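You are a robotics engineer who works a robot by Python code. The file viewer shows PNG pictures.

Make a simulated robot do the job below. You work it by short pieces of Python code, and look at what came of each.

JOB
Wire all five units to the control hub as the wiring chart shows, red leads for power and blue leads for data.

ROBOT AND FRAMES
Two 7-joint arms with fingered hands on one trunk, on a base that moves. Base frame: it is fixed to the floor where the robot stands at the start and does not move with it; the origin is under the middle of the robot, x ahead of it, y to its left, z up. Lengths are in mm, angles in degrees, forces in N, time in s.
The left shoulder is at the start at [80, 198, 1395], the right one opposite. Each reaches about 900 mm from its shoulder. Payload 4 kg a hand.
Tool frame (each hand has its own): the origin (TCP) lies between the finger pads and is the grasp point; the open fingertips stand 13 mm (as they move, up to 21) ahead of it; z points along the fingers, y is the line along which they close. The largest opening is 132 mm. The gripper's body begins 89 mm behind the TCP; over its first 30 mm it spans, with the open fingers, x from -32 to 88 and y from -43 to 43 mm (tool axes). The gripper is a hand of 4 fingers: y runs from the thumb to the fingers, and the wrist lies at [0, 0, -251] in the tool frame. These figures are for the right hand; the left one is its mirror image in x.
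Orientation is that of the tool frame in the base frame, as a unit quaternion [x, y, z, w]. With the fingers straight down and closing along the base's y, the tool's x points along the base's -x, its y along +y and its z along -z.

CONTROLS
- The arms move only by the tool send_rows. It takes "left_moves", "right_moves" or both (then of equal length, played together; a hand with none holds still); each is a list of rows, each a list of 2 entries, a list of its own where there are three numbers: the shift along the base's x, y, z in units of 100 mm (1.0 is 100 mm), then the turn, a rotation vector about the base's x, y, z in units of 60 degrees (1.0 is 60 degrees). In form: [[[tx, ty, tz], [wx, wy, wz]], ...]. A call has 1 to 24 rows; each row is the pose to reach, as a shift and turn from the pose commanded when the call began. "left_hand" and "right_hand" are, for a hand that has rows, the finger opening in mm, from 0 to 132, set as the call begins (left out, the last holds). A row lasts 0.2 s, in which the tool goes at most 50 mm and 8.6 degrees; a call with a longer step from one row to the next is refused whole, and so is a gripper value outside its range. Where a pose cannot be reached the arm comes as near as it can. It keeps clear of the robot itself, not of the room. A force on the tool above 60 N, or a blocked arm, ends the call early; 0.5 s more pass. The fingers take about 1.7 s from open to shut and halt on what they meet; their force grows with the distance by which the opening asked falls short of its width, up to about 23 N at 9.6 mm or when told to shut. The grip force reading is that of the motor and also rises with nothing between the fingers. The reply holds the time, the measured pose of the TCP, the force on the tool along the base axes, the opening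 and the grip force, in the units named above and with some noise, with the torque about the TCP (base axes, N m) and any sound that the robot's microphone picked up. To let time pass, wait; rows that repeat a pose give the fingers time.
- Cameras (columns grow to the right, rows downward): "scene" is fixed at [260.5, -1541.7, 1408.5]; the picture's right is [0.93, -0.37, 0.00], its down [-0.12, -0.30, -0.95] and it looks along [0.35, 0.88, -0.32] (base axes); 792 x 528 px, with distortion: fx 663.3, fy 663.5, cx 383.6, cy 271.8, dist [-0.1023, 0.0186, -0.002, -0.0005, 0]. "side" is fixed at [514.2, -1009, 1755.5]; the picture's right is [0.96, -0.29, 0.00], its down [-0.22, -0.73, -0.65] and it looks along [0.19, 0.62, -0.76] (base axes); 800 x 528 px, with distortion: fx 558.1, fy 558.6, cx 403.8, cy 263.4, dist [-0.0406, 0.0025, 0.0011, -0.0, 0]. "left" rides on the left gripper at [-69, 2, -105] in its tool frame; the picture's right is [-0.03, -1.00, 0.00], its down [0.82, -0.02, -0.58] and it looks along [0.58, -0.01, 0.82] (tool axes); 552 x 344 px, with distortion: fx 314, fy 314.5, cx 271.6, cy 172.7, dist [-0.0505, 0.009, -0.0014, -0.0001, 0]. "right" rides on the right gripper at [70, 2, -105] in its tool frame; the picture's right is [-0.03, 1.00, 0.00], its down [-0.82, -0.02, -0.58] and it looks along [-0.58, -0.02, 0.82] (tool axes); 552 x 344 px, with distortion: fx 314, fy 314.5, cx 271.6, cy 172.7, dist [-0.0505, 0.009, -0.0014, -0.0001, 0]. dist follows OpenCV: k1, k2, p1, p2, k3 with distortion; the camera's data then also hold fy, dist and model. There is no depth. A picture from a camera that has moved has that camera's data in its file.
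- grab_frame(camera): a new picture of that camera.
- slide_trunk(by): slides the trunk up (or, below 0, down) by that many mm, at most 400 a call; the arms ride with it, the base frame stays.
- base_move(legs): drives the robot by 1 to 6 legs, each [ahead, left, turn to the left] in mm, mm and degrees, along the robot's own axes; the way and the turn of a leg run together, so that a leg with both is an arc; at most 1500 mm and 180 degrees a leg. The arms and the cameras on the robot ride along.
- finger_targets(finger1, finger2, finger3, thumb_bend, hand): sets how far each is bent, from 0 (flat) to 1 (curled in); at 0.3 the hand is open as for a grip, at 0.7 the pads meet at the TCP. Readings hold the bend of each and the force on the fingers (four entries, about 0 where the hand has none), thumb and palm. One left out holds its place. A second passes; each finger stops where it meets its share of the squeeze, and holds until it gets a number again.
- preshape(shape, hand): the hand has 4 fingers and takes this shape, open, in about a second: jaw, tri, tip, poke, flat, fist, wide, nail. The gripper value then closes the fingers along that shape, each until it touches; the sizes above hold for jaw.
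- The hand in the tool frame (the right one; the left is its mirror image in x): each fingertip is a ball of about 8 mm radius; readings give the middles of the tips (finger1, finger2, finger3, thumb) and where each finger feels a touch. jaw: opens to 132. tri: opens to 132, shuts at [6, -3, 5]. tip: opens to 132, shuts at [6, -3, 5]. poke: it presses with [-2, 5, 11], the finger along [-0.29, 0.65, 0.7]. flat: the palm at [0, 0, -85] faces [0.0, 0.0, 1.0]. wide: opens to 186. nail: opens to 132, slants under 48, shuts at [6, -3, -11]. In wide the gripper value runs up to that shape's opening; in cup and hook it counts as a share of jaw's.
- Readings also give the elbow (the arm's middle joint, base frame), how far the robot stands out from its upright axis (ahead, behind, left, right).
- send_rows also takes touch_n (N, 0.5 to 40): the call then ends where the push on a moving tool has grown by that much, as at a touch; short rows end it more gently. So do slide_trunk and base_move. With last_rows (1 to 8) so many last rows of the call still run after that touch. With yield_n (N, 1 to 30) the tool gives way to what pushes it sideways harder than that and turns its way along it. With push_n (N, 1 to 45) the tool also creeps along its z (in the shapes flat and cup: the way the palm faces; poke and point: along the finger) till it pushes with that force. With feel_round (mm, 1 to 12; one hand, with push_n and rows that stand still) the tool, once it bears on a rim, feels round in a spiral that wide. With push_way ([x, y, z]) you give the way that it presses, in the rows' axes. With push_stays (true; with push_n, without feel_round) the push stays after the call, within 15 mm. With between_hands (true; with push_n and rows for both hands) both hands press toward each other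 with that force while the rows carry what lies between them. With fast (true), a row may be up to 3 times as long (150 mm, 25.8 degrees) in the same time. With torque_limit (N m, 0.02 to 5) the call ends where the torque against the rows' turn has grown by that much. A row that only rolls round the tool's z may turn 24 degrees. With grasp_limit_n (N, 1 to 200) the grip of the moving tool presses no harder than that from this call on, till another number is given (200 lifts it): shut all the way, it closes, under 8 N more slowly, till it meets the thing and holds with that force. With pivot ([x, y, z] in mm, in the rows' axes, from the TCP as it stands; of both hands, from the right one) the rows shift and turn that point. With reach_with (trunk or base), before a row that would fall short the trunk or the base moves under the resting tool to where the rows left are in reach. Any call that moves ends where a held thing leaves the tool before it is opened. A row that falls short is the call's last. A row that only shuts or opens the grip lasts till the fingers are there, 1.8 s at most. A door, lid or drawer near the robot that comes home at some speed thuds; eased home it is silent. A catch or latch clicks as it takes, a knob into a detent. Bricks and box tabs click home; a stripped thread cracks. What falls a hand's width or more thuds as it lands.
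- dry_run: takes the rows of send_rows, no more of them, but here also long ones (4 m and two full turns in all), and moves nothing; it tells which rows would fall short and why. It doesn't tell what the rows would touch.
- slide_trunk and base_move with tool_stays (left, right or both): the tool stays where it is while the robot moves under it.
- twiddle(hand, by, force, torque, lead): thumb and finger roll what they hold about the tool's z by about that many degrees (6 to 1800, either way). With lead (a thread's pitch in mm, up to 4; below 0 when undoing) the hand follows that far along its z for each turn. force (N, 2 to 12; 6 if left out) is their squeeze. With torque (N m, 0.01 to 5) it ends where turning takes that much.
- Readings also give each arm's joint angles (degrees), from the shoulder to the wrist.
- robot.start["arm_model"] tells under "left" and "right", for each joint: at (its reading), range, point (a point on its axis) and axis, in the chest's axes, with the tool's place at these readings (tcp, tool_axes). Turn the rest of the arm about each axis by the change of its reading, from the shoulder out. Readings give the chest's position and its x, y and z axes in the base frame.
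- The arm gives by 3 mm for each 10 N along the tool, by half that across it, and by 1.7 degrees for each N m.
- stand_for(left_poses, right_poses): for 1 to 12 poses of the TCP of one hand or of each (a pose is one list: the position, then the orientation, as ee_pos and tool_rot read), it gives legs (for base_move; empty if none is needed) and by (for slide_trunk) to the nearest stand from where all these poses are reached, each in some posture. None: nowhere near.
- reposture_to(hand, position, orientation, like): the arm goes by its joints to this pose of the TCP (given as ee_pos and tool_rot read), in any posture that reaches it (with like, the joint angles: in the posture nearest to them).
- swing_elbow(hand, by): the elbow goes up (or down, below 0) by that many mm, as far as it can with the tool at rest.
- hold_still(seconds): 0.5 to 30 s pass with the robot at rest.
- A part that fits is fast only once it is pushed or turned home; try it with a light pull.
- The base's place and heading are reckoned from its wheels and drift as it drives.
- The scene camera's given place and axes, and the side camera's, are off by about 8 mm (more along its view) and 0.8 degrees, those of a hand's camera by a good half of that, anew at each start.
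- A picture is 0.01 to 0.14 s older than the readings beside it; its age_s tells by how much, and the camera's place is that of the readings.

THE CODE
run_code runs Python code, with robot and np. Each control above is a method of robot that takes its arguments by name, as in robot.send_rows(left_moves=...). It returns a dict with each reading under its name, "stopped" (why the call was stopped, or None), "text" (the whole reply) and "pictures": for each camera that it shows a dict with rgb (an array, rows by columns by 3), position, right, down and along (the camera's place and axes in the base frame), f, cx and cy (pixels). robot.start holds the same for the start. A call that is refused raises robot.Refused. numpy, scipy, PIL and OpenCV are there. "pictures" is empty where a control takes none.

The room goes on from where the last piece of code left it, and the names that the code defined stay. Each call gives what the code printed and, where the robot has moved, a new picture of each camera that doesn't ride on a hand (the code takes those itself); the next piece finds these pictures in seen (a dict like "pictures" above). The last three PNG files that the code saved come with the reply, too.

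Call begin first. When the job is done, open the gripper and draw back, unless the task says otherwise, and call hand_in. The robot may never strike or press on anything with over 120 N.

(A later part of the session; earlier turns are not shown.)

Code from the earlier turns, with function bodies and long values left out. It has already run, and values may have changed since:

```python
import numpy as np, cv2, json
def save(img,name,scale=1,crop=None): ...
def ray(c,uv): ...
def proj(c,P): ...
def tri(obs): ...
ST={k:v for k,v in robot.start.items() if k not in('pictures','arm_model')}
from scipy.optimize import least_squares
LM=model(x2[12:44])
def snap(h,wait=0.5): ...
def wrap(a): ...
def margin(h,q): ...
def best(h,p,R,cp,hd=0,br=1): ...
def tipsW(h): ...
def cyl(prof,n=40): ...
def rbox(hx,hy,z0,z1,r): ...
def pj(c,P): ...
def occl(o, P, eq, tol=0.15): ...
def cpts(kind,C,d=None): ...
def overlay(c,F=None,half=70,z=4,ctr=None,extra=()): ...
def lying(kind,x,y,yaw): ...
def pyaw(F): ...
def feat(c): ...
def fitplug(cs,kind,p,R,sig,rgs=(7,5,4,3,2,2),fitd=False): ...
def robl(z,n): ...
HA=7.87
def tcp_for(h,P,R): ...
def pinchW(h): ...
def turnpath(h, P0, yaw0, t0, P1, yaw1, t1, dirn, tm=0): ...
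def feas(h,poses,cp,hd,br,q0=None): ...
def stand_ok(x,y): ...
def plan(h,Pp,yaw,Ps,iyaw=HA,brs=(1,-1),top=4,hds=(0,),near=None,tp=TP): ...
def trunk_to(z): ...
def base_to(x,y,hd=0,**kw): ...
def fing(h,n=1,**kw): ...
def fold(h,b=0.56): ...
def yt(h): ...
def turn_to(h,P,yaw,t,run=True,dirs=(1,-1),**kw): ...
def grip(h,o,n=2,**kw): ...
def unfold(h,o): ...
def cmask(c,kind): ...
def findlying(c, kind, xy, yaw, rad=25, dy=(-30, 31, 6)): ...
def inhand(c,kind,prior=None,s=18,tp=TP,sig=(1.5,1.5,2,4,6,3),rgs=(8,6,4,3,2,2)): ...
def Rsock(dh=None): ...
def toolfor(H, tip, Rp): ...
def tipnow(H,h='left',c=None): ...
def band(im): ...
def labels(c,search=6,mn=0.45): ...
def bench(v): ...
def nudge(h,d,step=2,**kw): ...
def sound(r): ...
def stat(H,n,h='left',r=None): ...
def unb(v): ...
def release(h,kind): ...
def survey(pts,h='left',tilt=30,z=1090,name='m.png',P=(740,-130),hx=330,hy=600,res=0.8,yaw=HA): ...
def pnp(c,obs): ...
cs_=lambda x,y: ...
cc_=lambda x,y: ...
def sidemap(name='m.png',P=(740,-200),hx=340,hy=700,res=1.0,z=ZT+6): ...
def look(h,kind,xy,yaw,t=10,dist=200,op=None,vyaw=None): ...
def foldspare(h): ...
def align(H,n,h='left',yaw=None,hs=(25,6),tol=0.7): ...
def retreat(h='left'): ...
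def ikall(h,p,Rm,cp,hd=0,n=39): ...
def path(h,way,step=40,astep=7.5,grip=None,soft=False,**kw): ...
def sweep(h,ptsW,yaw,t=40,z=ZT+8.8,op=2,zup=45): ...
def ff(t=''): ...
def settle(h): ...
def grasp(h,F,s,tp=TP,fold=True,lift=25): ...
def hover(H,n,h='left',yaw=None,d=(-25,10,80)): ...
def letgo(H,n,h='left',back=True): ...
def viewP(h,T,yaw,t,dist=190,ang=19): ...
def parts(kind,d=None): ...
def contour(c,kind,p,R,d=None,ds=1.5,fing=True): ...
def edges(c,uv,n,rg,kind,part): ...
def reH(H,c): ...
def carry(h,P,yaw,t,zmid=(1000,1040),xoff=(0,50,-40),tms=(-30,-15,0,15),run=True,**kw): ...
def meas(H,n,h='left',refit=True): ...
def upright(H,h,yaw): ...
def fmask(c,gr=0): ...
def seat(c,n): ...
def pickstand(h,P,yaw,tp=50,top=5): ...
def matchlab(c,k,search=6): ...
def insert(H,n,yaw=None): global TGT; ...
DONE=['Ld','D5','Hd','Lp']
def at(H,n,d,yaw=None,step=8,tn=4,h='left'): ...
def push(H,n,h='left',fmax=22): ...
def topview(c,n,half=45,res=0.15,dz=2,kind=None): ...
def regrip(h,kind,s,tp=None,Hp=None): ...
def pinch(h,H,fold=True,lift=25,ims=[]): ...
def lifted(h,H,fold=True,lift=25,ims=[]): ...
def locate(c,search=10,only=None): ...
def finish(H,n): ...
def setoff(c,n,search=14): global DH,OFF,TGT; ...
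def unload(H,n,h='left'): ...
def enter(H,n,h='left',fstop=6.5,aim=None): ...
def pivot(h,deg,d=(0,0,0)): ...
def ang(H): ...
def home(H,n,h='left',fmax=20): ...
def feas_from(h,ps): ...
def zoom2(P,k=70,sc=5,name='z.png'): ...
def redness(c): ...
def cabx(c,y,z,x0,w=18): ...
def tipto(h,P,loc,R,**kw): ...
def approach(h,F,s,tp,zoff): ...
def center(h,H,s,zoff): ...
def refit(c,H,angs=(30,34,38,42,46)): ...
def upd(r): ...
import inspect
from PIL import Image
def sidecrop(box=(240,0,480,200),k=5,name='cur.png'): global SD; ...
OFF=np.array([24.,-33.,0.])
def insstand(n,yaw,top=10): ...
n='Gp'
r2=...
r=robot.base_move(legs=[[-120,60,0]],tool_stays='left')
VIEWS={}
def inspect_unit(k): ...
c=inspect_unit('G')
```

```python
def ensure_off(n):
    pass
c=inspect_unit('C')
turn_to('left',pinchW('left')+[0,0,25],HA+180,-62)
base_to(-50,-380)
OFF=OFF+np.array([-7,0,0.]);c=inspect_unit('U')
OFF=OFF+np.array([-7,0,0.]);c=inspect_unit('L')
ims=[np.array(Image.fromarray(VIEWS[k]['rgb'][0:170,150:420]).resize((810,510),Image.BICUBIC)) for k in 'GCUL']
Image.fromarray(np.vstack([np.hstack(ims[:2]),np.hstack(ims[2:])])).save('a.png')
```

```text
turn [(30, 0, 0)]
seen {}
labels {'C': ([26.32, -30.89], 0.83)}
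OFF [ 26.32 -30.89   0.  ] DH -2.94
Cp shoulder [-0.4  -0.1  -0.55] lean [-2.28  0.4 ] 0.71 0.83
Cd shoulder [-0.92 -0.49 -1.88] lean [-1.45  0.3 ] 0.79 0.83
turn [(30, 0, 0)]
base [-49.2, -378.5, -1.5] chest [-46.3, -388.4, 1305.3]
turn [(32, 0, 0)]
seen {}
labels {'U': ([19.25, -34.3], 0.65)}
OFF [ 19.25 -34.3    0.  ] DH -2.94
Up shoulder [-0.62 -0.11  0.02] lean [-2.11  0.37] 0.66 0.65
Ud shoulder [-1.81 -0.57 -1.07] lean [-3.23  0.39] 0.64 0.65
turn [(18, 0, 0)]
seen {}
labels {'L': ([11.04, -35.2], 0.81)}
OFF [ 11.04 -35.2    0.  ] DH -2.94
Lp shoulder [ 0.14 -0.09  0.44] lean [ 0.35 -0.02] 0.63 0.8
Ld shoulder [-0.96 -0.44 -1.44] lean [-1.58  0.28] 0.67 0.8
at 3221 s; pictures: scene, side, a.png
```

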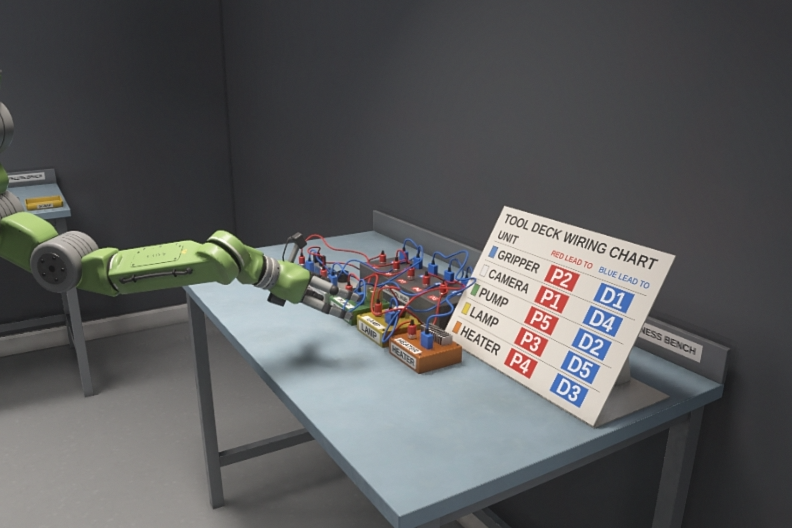

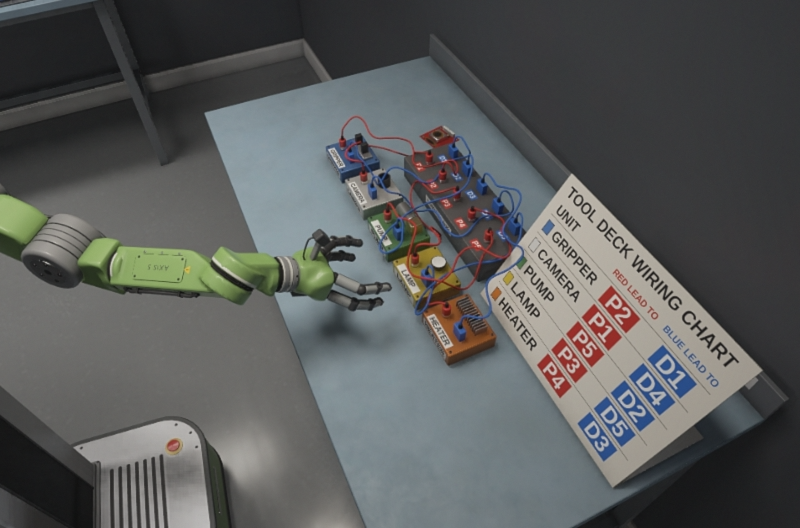

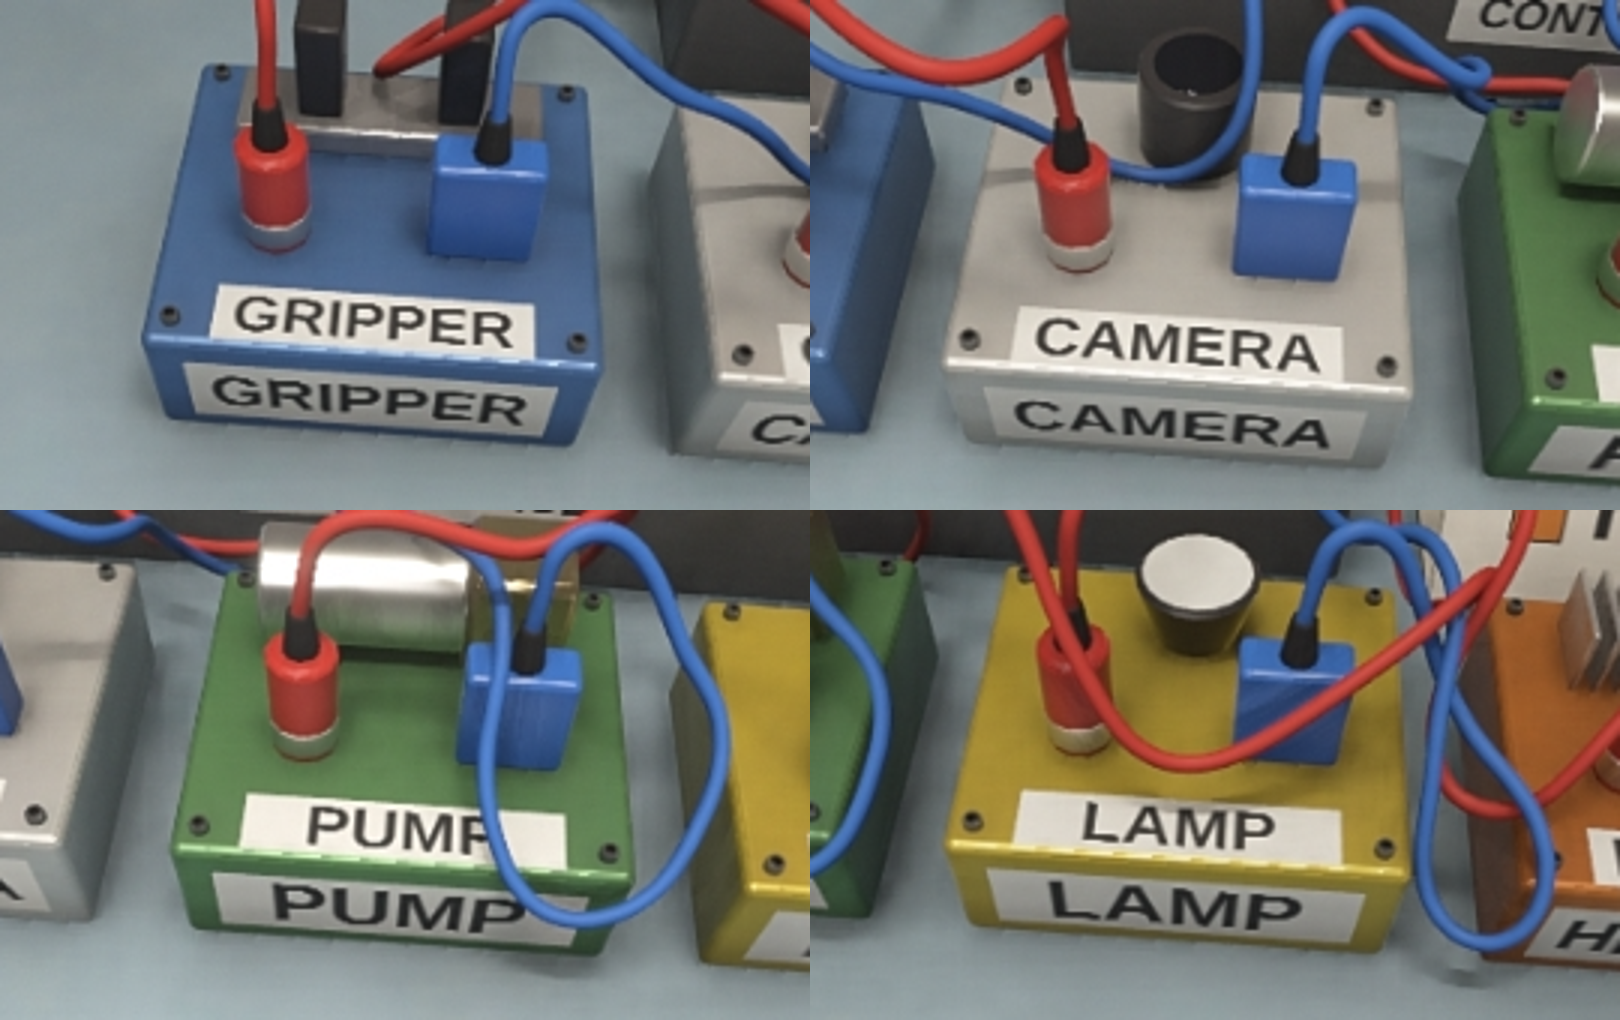

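```python
turn_to('left',pinchW('left')+[-10,0,45],HA+180,-60)
base_to(-25,-510)
OFF=OFF+np.array([-7,-1,0.]);c=inspect_unit('H')
save(c,'a.png',2)
turn_to('left',pinchW('left')+[0,0,110],HA+180,-55)
base_to(90,-500)
def inspect_hub(i,names,d=(-75,0,130),t=-58):
    global OFF
    turn_to('left',LM['P%d'%i]+OFF+unb(d),HA+180,t)
    c=snap('left');setoff(c,'P%d'%i,12);VIEWS['hub%d'%i]=c
    for n in names:
        try: seat(c,n)
        except Exception as e: print(n,'ERR',e)
    return c
OFF=np.array([12.,-40,0])
c=inspect_hub(4,['P3','P4','P5','D3','D4','D5']);save(c,'l.png',2.5)
```

```text
turn [(18, 0, 0)]
base [-27.8, -510.5, -1.7] chest [-22.7, -514.4, 1306.8]
turn [(17, 0, 0)]
seen {}
labels {'H': ([5.6, -36.55], 0.89)}
OFF [  5.6  -36.55   0.  ] DH -2.94
Hp shoulder [-0.26 -0.05 -0.21] lean [-1.3  -0.66] 0.6 0.89
Hd shoulder [-1.55 -0.38 -0.94] lean [-2.57  0.56] 0.75 0.89
turn [(18, 0, 0)]
base [98.0, -497.7, 0.4] chest [96.0, -502.6, 1305.8]
turn [(23, -2, 0)]
seen {}
labels {'D2': ([23.88, -43.05], 0.75), 'P3': ([20.33, -39.73], 0.66), 'D3': ([20.42, -43.05], 0.73), 'P4': ([17.07, -41.18], 0.95), 'D4': ([16.77, -41.19], 0.67), 'P5': ([13.34, -39.91], 0.96), 'D5': ([13.48, -43.16], 0.88)}
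OFF [ 16.86 -41.25   0.  ] DH -2.97
P3 shoulder [0.49 0.03 0.63] lean [0.5  1.92] 0.49 0.67
P4 shoulder [-0.1  -0.06 -0.45] lean [-0.14  0.27] 0.67 0.95
P5 shoulder [-0.79 -1.25  2.44] lean [0.3  1.75] 0.6 0.95
D3 shoulder [ 0.22 -0.57 -0.44] lean [-0.48  1.39] 0.73 0.73
D4 shoulder [-0.3  -2.98  0.88] lean [0.14 1.58] 0.83 0.67
D5 shoulder [-0.76 -1.32  0.33] lean [-1.16 -0.01] 0.68 0.87
at 3235 s; pictures: scene, side, a.png, l.png
```

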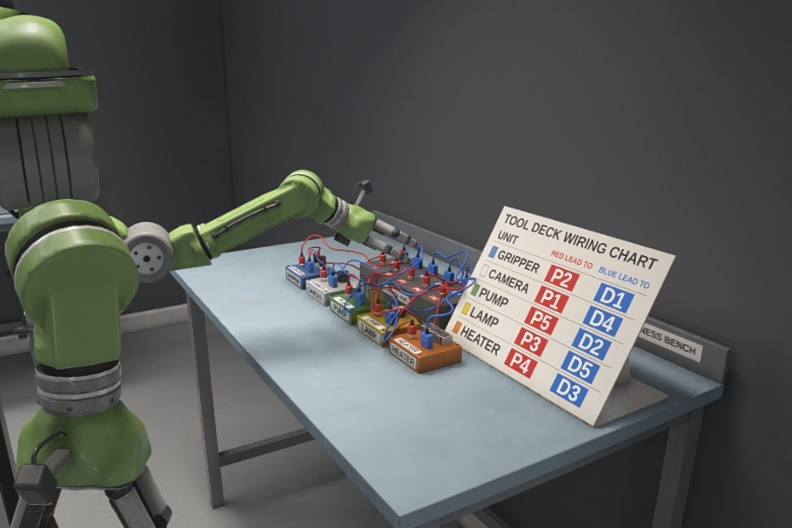

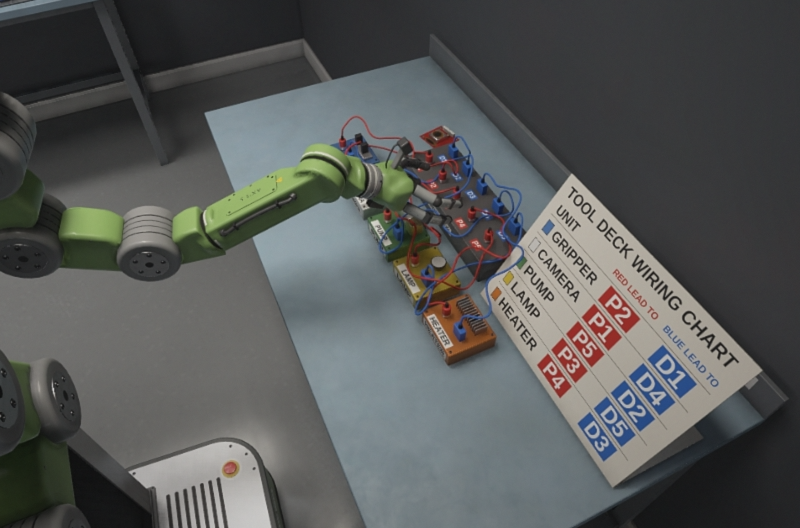

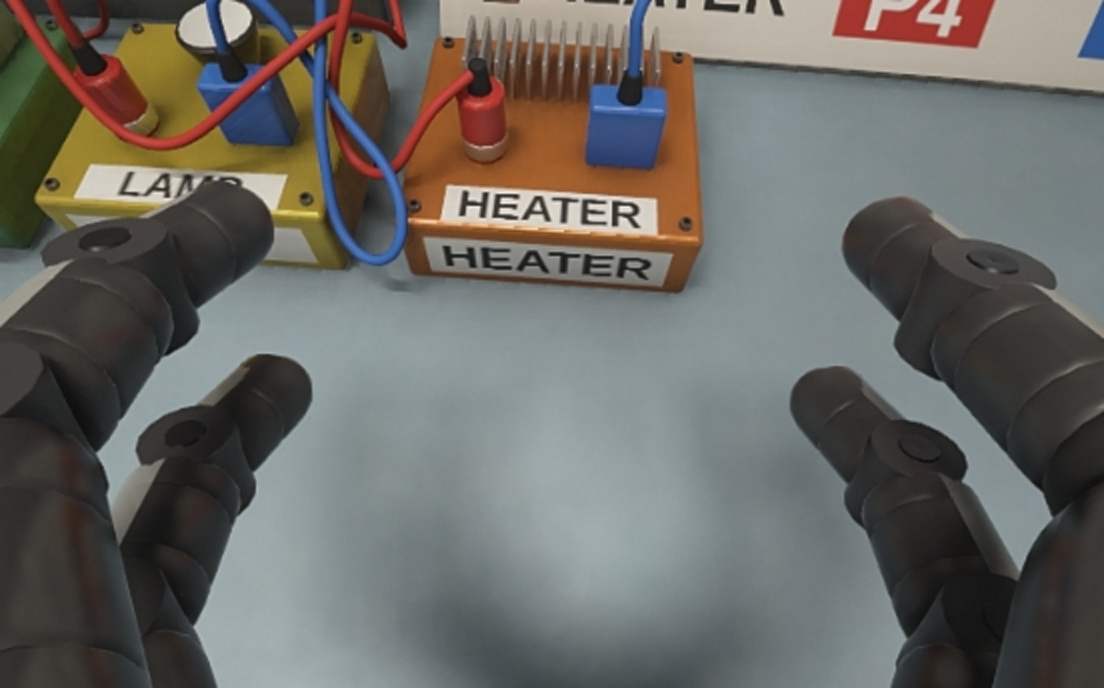

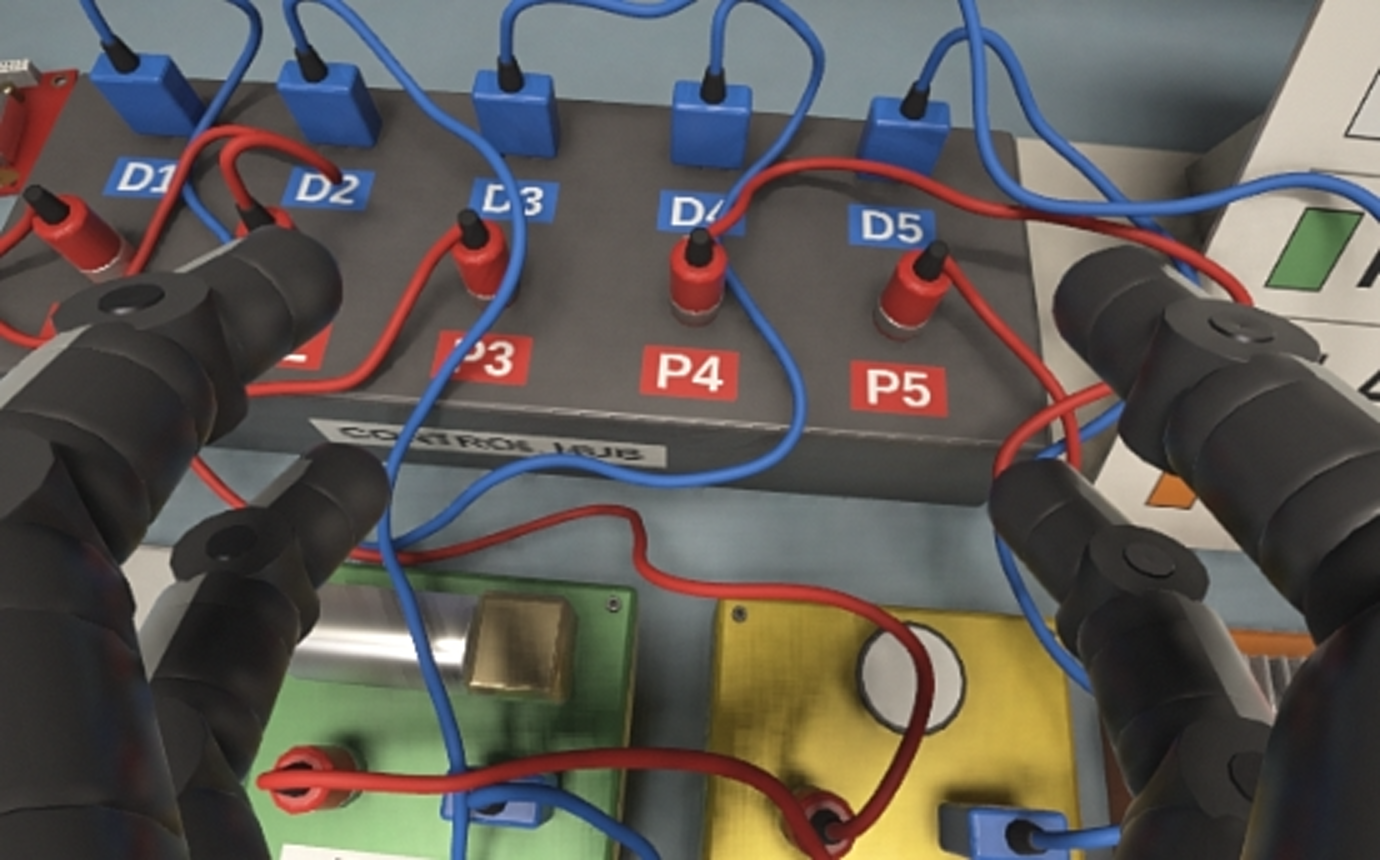

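```python
grip('left',70)
cs=[]
for d,t in (((-70,-15,105),-60),((-25,-10,115),-45),((-60,45,110),-58)):
    turn_to('left',LM['P4']+OFF+unb(d),HA+180,t,step=15)
    c=snap('left');cs.append(c);setoff(c,'P4',6)
    for n in ('P3','P4','P5'):
        try: F_=seat(c,n)
        except Exception as e: print(n,'ERR',e)
def crop(c,P,k=40,s=7):
    u,v=np.array(proj(c,P)).ravel()[:2];u=int(u);v=int(v)
    im=np.pad(c['rgb'],((k,k),(k,k),(0,0)))[v:v+2*k,u:u+2*k]
    return np.array(Image.fromarray(im).resize((2*k*s,2*k*s),Image.BICUBIC))
O5=OFF+np.array([-3.5,0,0])
Image.fromarray(np.vstack([np.hstack([crop(c,LM['P5']+O5+[0,0,15],36,7) for c in cs]),np.hstack([crop(c,LM['P4']+OFF+[0,0,15],36,7) for c in cs])])).save('a.png')
```

```text
turn [(47, 0, 0)]
seen {}
labels {'P3': ([20.48, -40.57], 0.88), 'D3': ([20.8, -43.77], 0.73), 'P4': ([17.22, -42.14], 0.96), 'P5': ([13.54, -41.15], 0.96), 'D5': ([13.83, -44.38], 0.87)}
OFF [ 17.14 -42.15   0.  ] DH -3.01
P3 shoulder [-0.02  0.15  0.43] lean [-0.51  1.51] 0.58 0.88
P4 shoulder [-0.03 -0.06 -0.22] lean [0.18 0.16] 0.64 0.97
P5 shoulder [-0.69 -1.26  2.28] lean [0.18 2.  ] 0.56 0.96
turn [(45, 0, 0)]
seen {}
labels {'P3': ([20.28, -40.5], 0.76), 'D3': ([20.51, -43.72], 0.84), 'P4': ([17.04, -41.96], 0.98), 'D4': ([16.85, -42.02], 0.72), 'P5': ([13.41, -40.91], 0.94), 'D5': ([13.7, -44.15], 0.85)}
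OFF [ 16.94 -41.99   0.  ] DH -2.98
P3 shoulder [-0.21  0.11 -0.24] lean [-0.42  0.08] 0.44 0.76
P4 shoulder [-0.14  0.04  0.17] lean [0.49 0.41] 0.66 0.98
P5 shoulder [-0.81 -0.4   4.01] lean [-0.24  3.01] 0.58 0.94
turn [(47, 0, 0)]
seen {}
labels {'P3': ([19.7, -40.58], 0.7), 'D3': ([20.03, -43.67], 0.76), 'P4': ([16.56, -42.16], 0.97), 'D4': ([16.43, -42.21], 0.76)}
OFF [ 16.49 -42.23   0.  ] DH -2.93
P3 shoulder [-0.15 -0.96  0.57] lean [-0.73 -0.28] 0.68 0.7
P4 shoulder [-0.34 -0.14  0.17] lean [-0.15  0.28] 0.63 0.96
code22:31: RuntimeWarning: Mean of empty slice.
  return dict(p=p,R=R,d=d,kind=kind,rms=round(float(np.sqrt((r**2).sum()/(wt**2).sum())),2),good=round(float(((np.abs(r)<.7*wt+1e-9)&(wt>.3)).mean()),2),sd=np.sqrt(np.diag(np.linalg.inv(s.jac.T@s.jac)))[:6])
numpy/_core/_methods.py:144: RuntimeWarning: invalid value encountered in scalar divide
  ret = ret.dtype.type(ret / rcount)
P5 shoulder [-0.  0.  0.] lean [0. 0.] nan None
at 3246 s; pictures: scene, side, a.png
```

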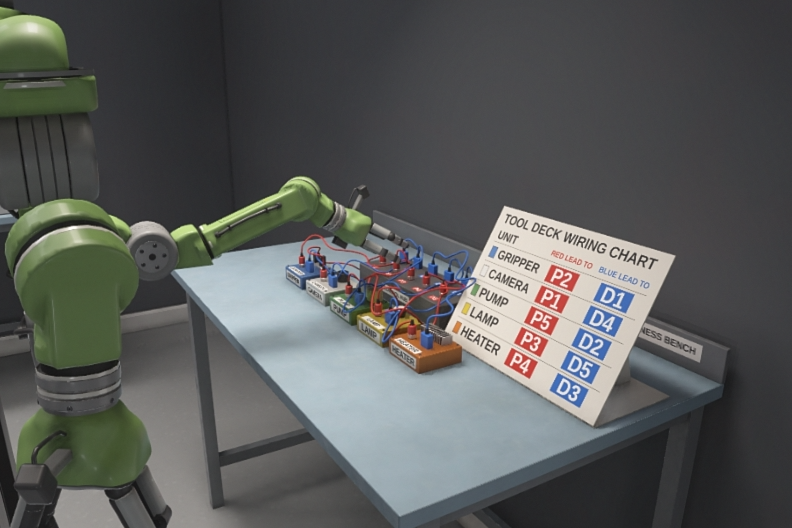

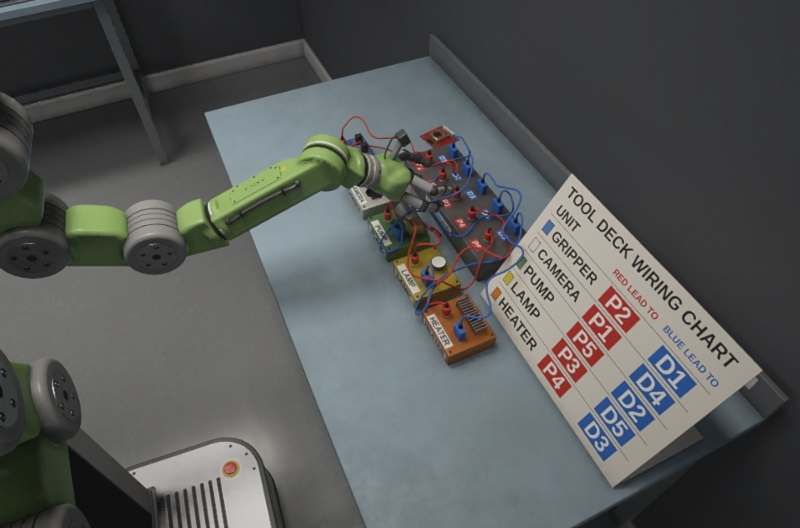

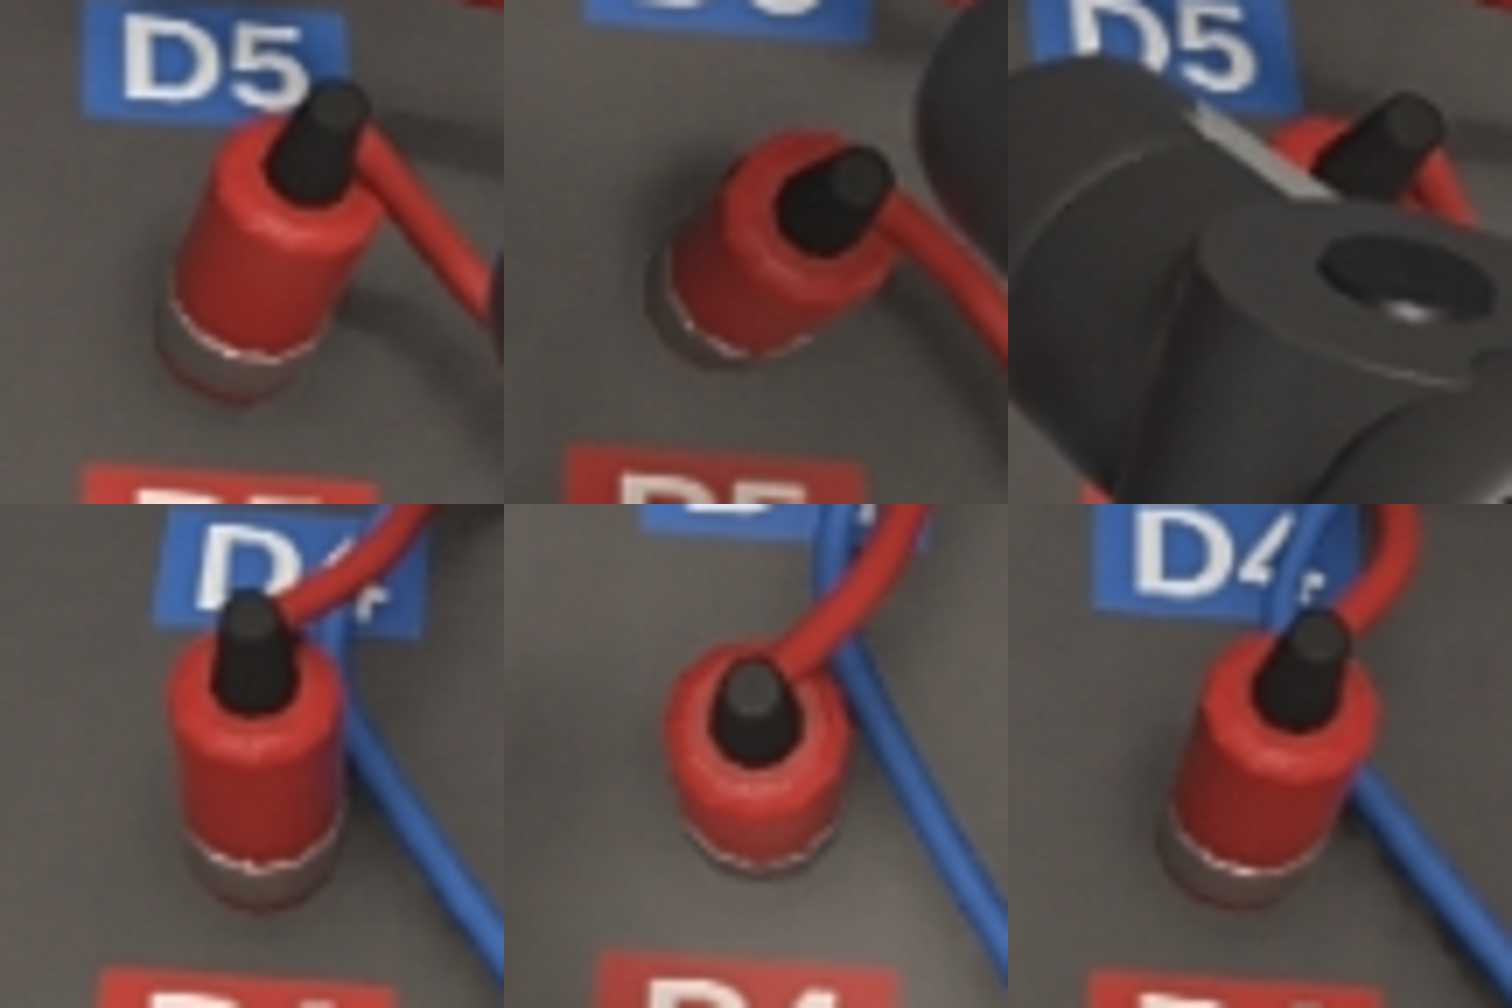

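```python
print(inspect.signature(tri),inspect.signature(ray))
def px(c,P,xy,k=36,s=7):
    u,v=np.array(proj(c,P)).ravel()[:2];u=int(u);v=int(v)
    return (u-k+(xy[0]+.5)/s-.5, v-k+(xy[1]+.5)/s-.5)
def trian(cs,uvs):
    f=lambda X:np.concatenate([np.array(proj(c,X)).ravel()[:2]-np.array(uv) for c,uv in zip(cs,uvs)])
    s=least_squares(f,LM['P4']+OFF+[0,0,30]);return s.x,np.round(s.fun,2)
u5=[px(c,LM['P5']+O5+[0,0,15],xy) for c,xy in zip(cs,[(338,103),(860-504,178),(1413-1008,122)])]
u4=[px(c,LM['P4']+OFF+[0,0,15],xy) for c,xy in zip(cs,[(253,612-504),(753-504,686-504),(1321-1008,637-504)])]
X5,r5=trian(cs,u5);X4,r4=trian(cs,u4);print(X5,r5,X4,r4,np.linalg.norm((X5-X4)[:2]))
for n in ('P4','P5'):
    F_=fitplug(cs[:2],'red',LM[n]+(OFF if n=='P4' else O5),Rsock(),[3,3,3,1,1,.5],rgs=(4,3,2,2));print(n,F_['p'],F_['good'])
zoom2((LM['P4']+LM['P5'])/2+[0,0,15],32,12)
```

```text
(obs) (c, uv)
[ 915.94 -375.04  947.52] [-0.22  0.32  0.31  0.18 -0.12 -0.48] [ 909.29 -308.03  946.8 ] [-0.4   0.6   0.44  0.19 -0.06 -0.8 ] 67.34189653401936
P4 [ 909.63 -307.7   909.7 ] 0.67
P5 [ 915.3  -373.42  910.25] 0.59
at 3246 s; pictures: z.png
```

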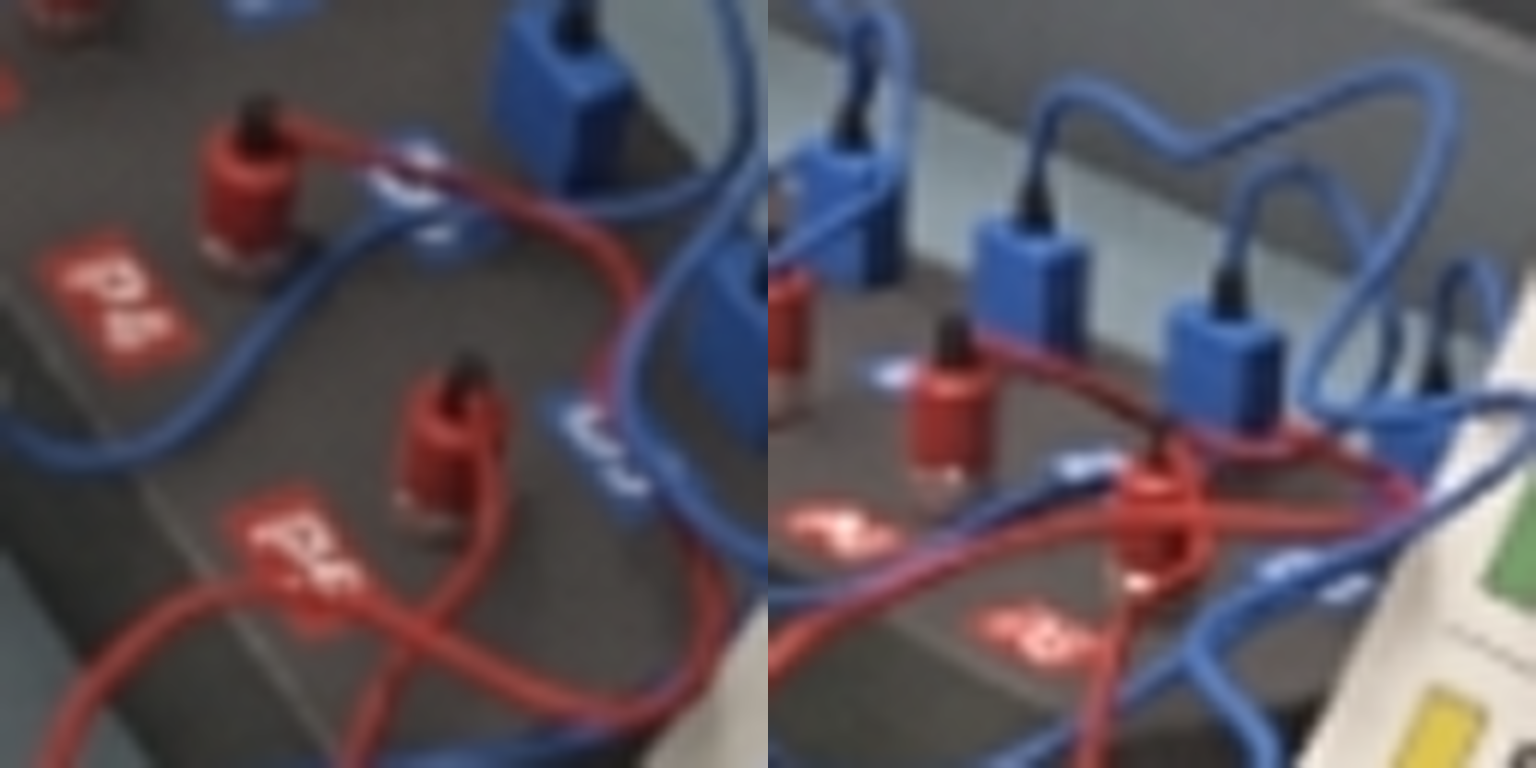

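```python
grip('left',110)
cs2=[]
for i,d,t in ((4,(-30,0,135),-62),(3,(-35,0,135),-62),(2,(-35,0,135),-62),(2,(-75,45,130),-58)):
    turn_to('left',LM['P%d'%i]+OFF+unb(d),HA+180,t,step=15)
    c=snap('left');cs2.append(c)
OFFs={}
for k,i in enumerate((1,2,3,4,5)):
    o=np.array([16.8,-42.2,0])+np.array([3.45,0.2,0])*(4-i)
    for row in 'PD':
        n=row+str(i);o2=o+(np.array([0,-3.0,0]) if row=='D' else 0)
        use=[c for c in cs2 if 40<np.array(proj(c,LM[n]+o2+[0,0,15])).ravel()[0]<512 and 20<np.array(proj(c,LM[n]+o2+[0,0,30])).ravel()[1]]
        try:
            F_=fitplug(use,'red' if row=='P' else 'blue',LM[n]+o2,Rsock(),[2,2,3,1,1,2],rgs=(5,4,3,2,2))
            print(n,len(use),'z-909',round(F_['p'][2]-909,1),'xy',np.round((F_['p']-LM[n]-o2)[:2],1),F_['good'])
        except Exception as e: print(n,'ERR',e)
save(cs2[1],'a.png',2.5);save(cs2[3],'l.png',2.5)
```

```text
turn [(47, 0, 0)]
turn [(51, 0, 0)]
turn [(50, 0, 0)]
turn [(47, 0, 0)]
P1 3 z-909 -0.4 xy [-0.4  0.3] 0.5
D1 4 z-909 -0.2 xy [0.9 0.4] 0.63
P2 4 z-909 0.3 xy [-0.7 -0.1] 0.56
D2 4 z-909 0.5 xy [ 0.2 -0.3] 0.69
P3 4 z-909 0.7 xy [-0.3  0.2] 0.42
D3 4 z-909 0.8 xy [ 0.  -0.1] 0.63
P4 4 z-909 2.1 xy [-1.2  0. ] 0.5
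D4 4 z-909 1.3 xy [ 0.5 -1. ] 0.55
P5 2 z-909 5.7 xy [-2.1  0.9] 0.55
D5 2 z-909 4.1 xy [-1.2  0.2] 0.57
at 3258 s; pictures: scene, side, a.png, l.png
```

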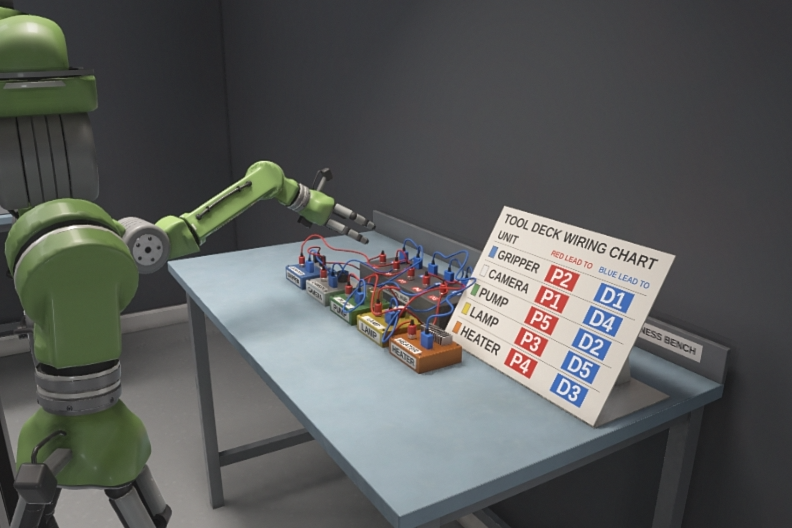

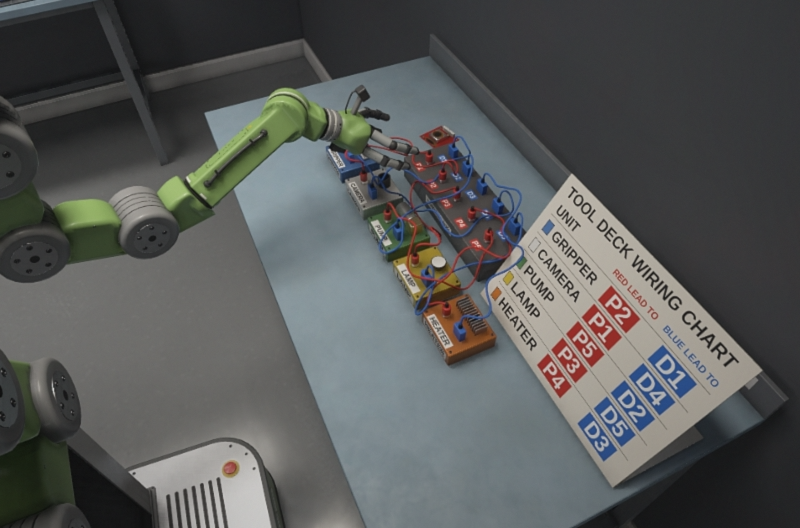

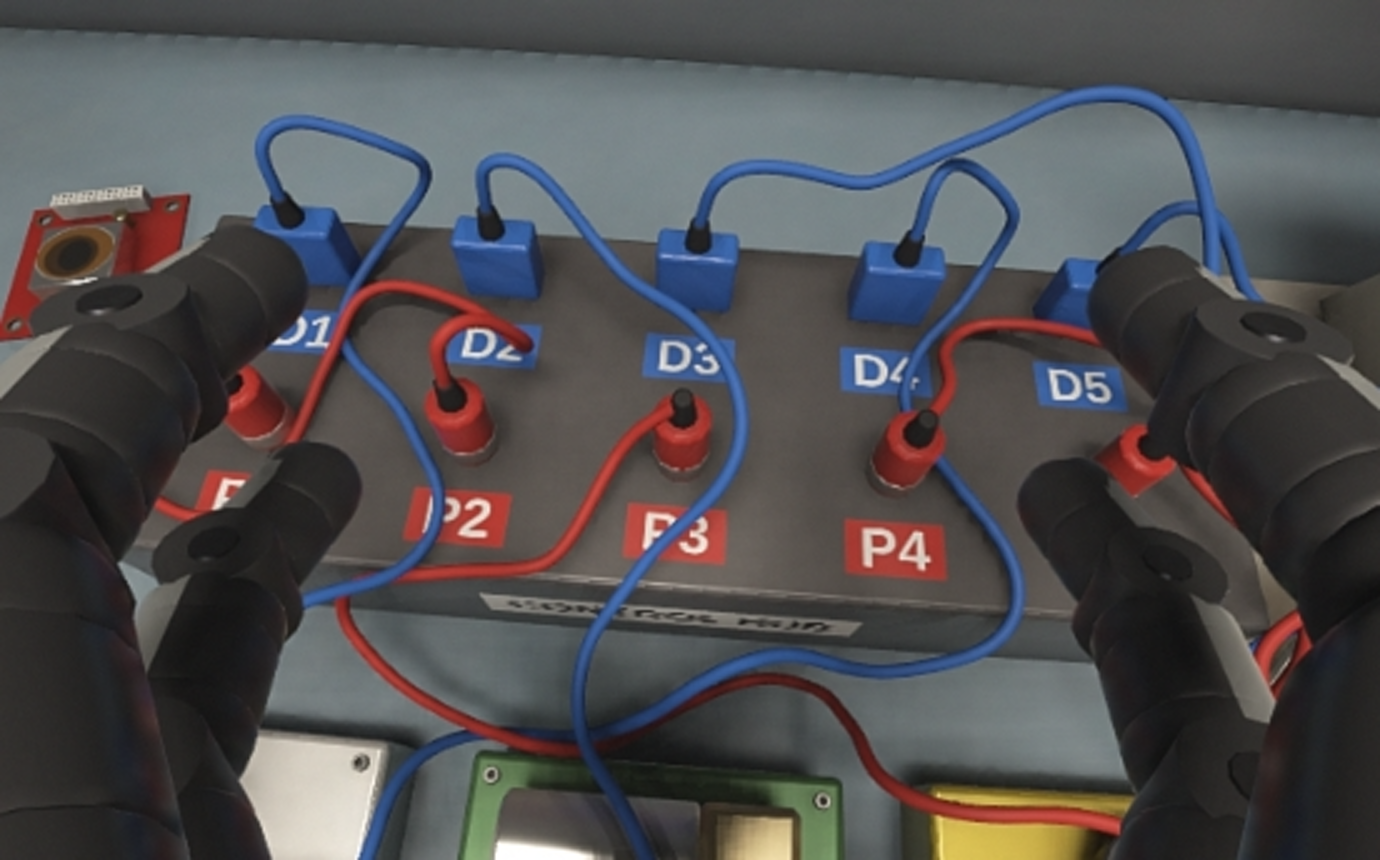

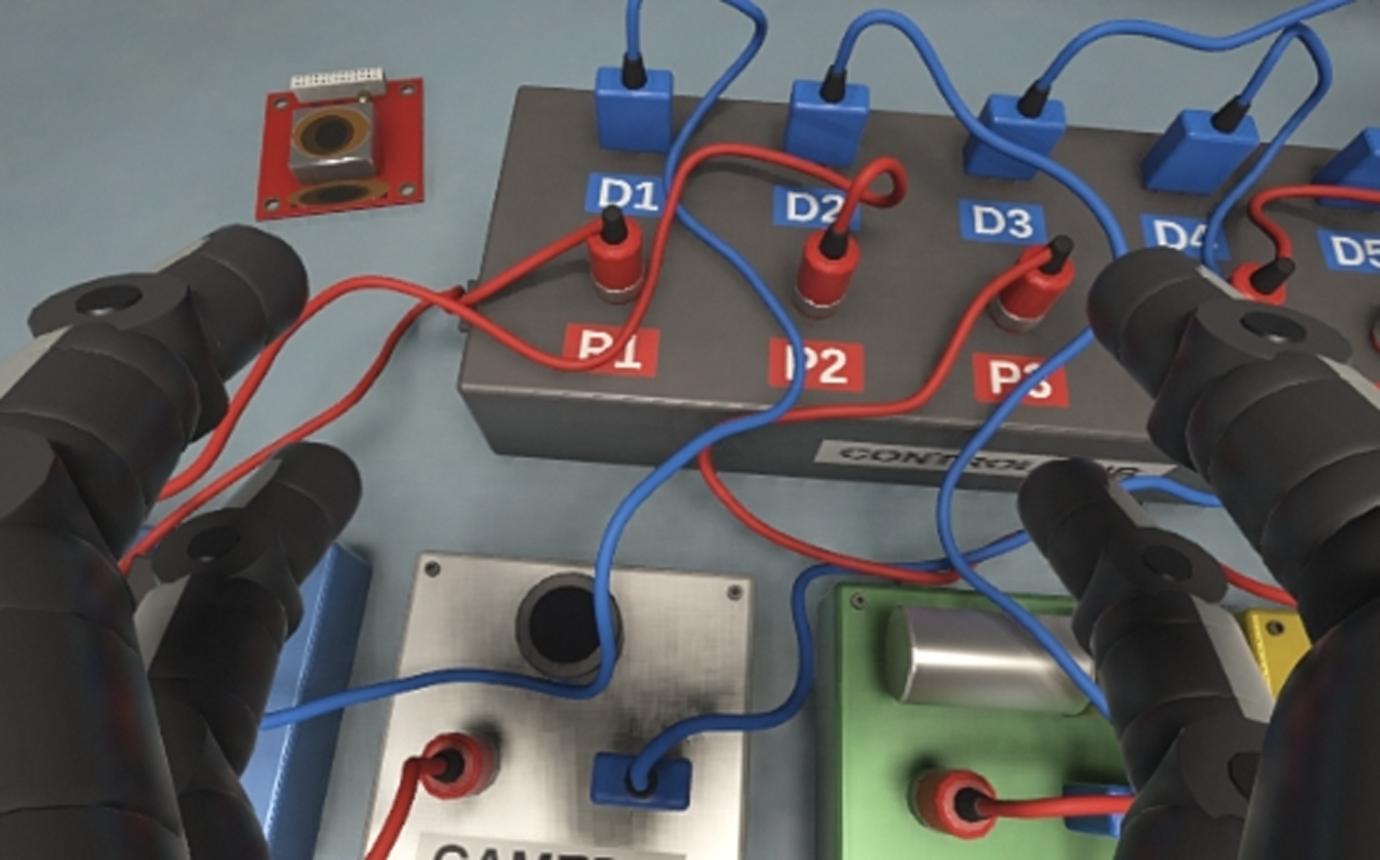

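```python
turn_to('left',np.array([800,-200,1090.]),HA+180,-60,step=20)
base_to(-120,-480)
grip('left',132)
cs3=[]
for yo in (-60,40):
    turn_to('left',LM['P3']+np.array([20,-42,0])+unb([-255,yo,125]),HA+180,-90,step=20)
    c=snap('left');cs3.append(c)
ims=[np.array(Image.fromarray(c['rgb'][20:130,110:450]).resize((1700,550),Image.BICUBIC)) for c in cs3]
Image.fromarray(np.vstack(ims)).save('a.png');save(cs3[0],'l.png',2)
```

```text
turn [(47, 0, 0)]
base [-120.9, -481.2, 0.9] chest [-116.2, -482.0, 1306.2]
turn [(11, 0, 0)]
turn [(14, 0, 0)]
at 3271 s; pictures: scene, side, a.png, l.png
```

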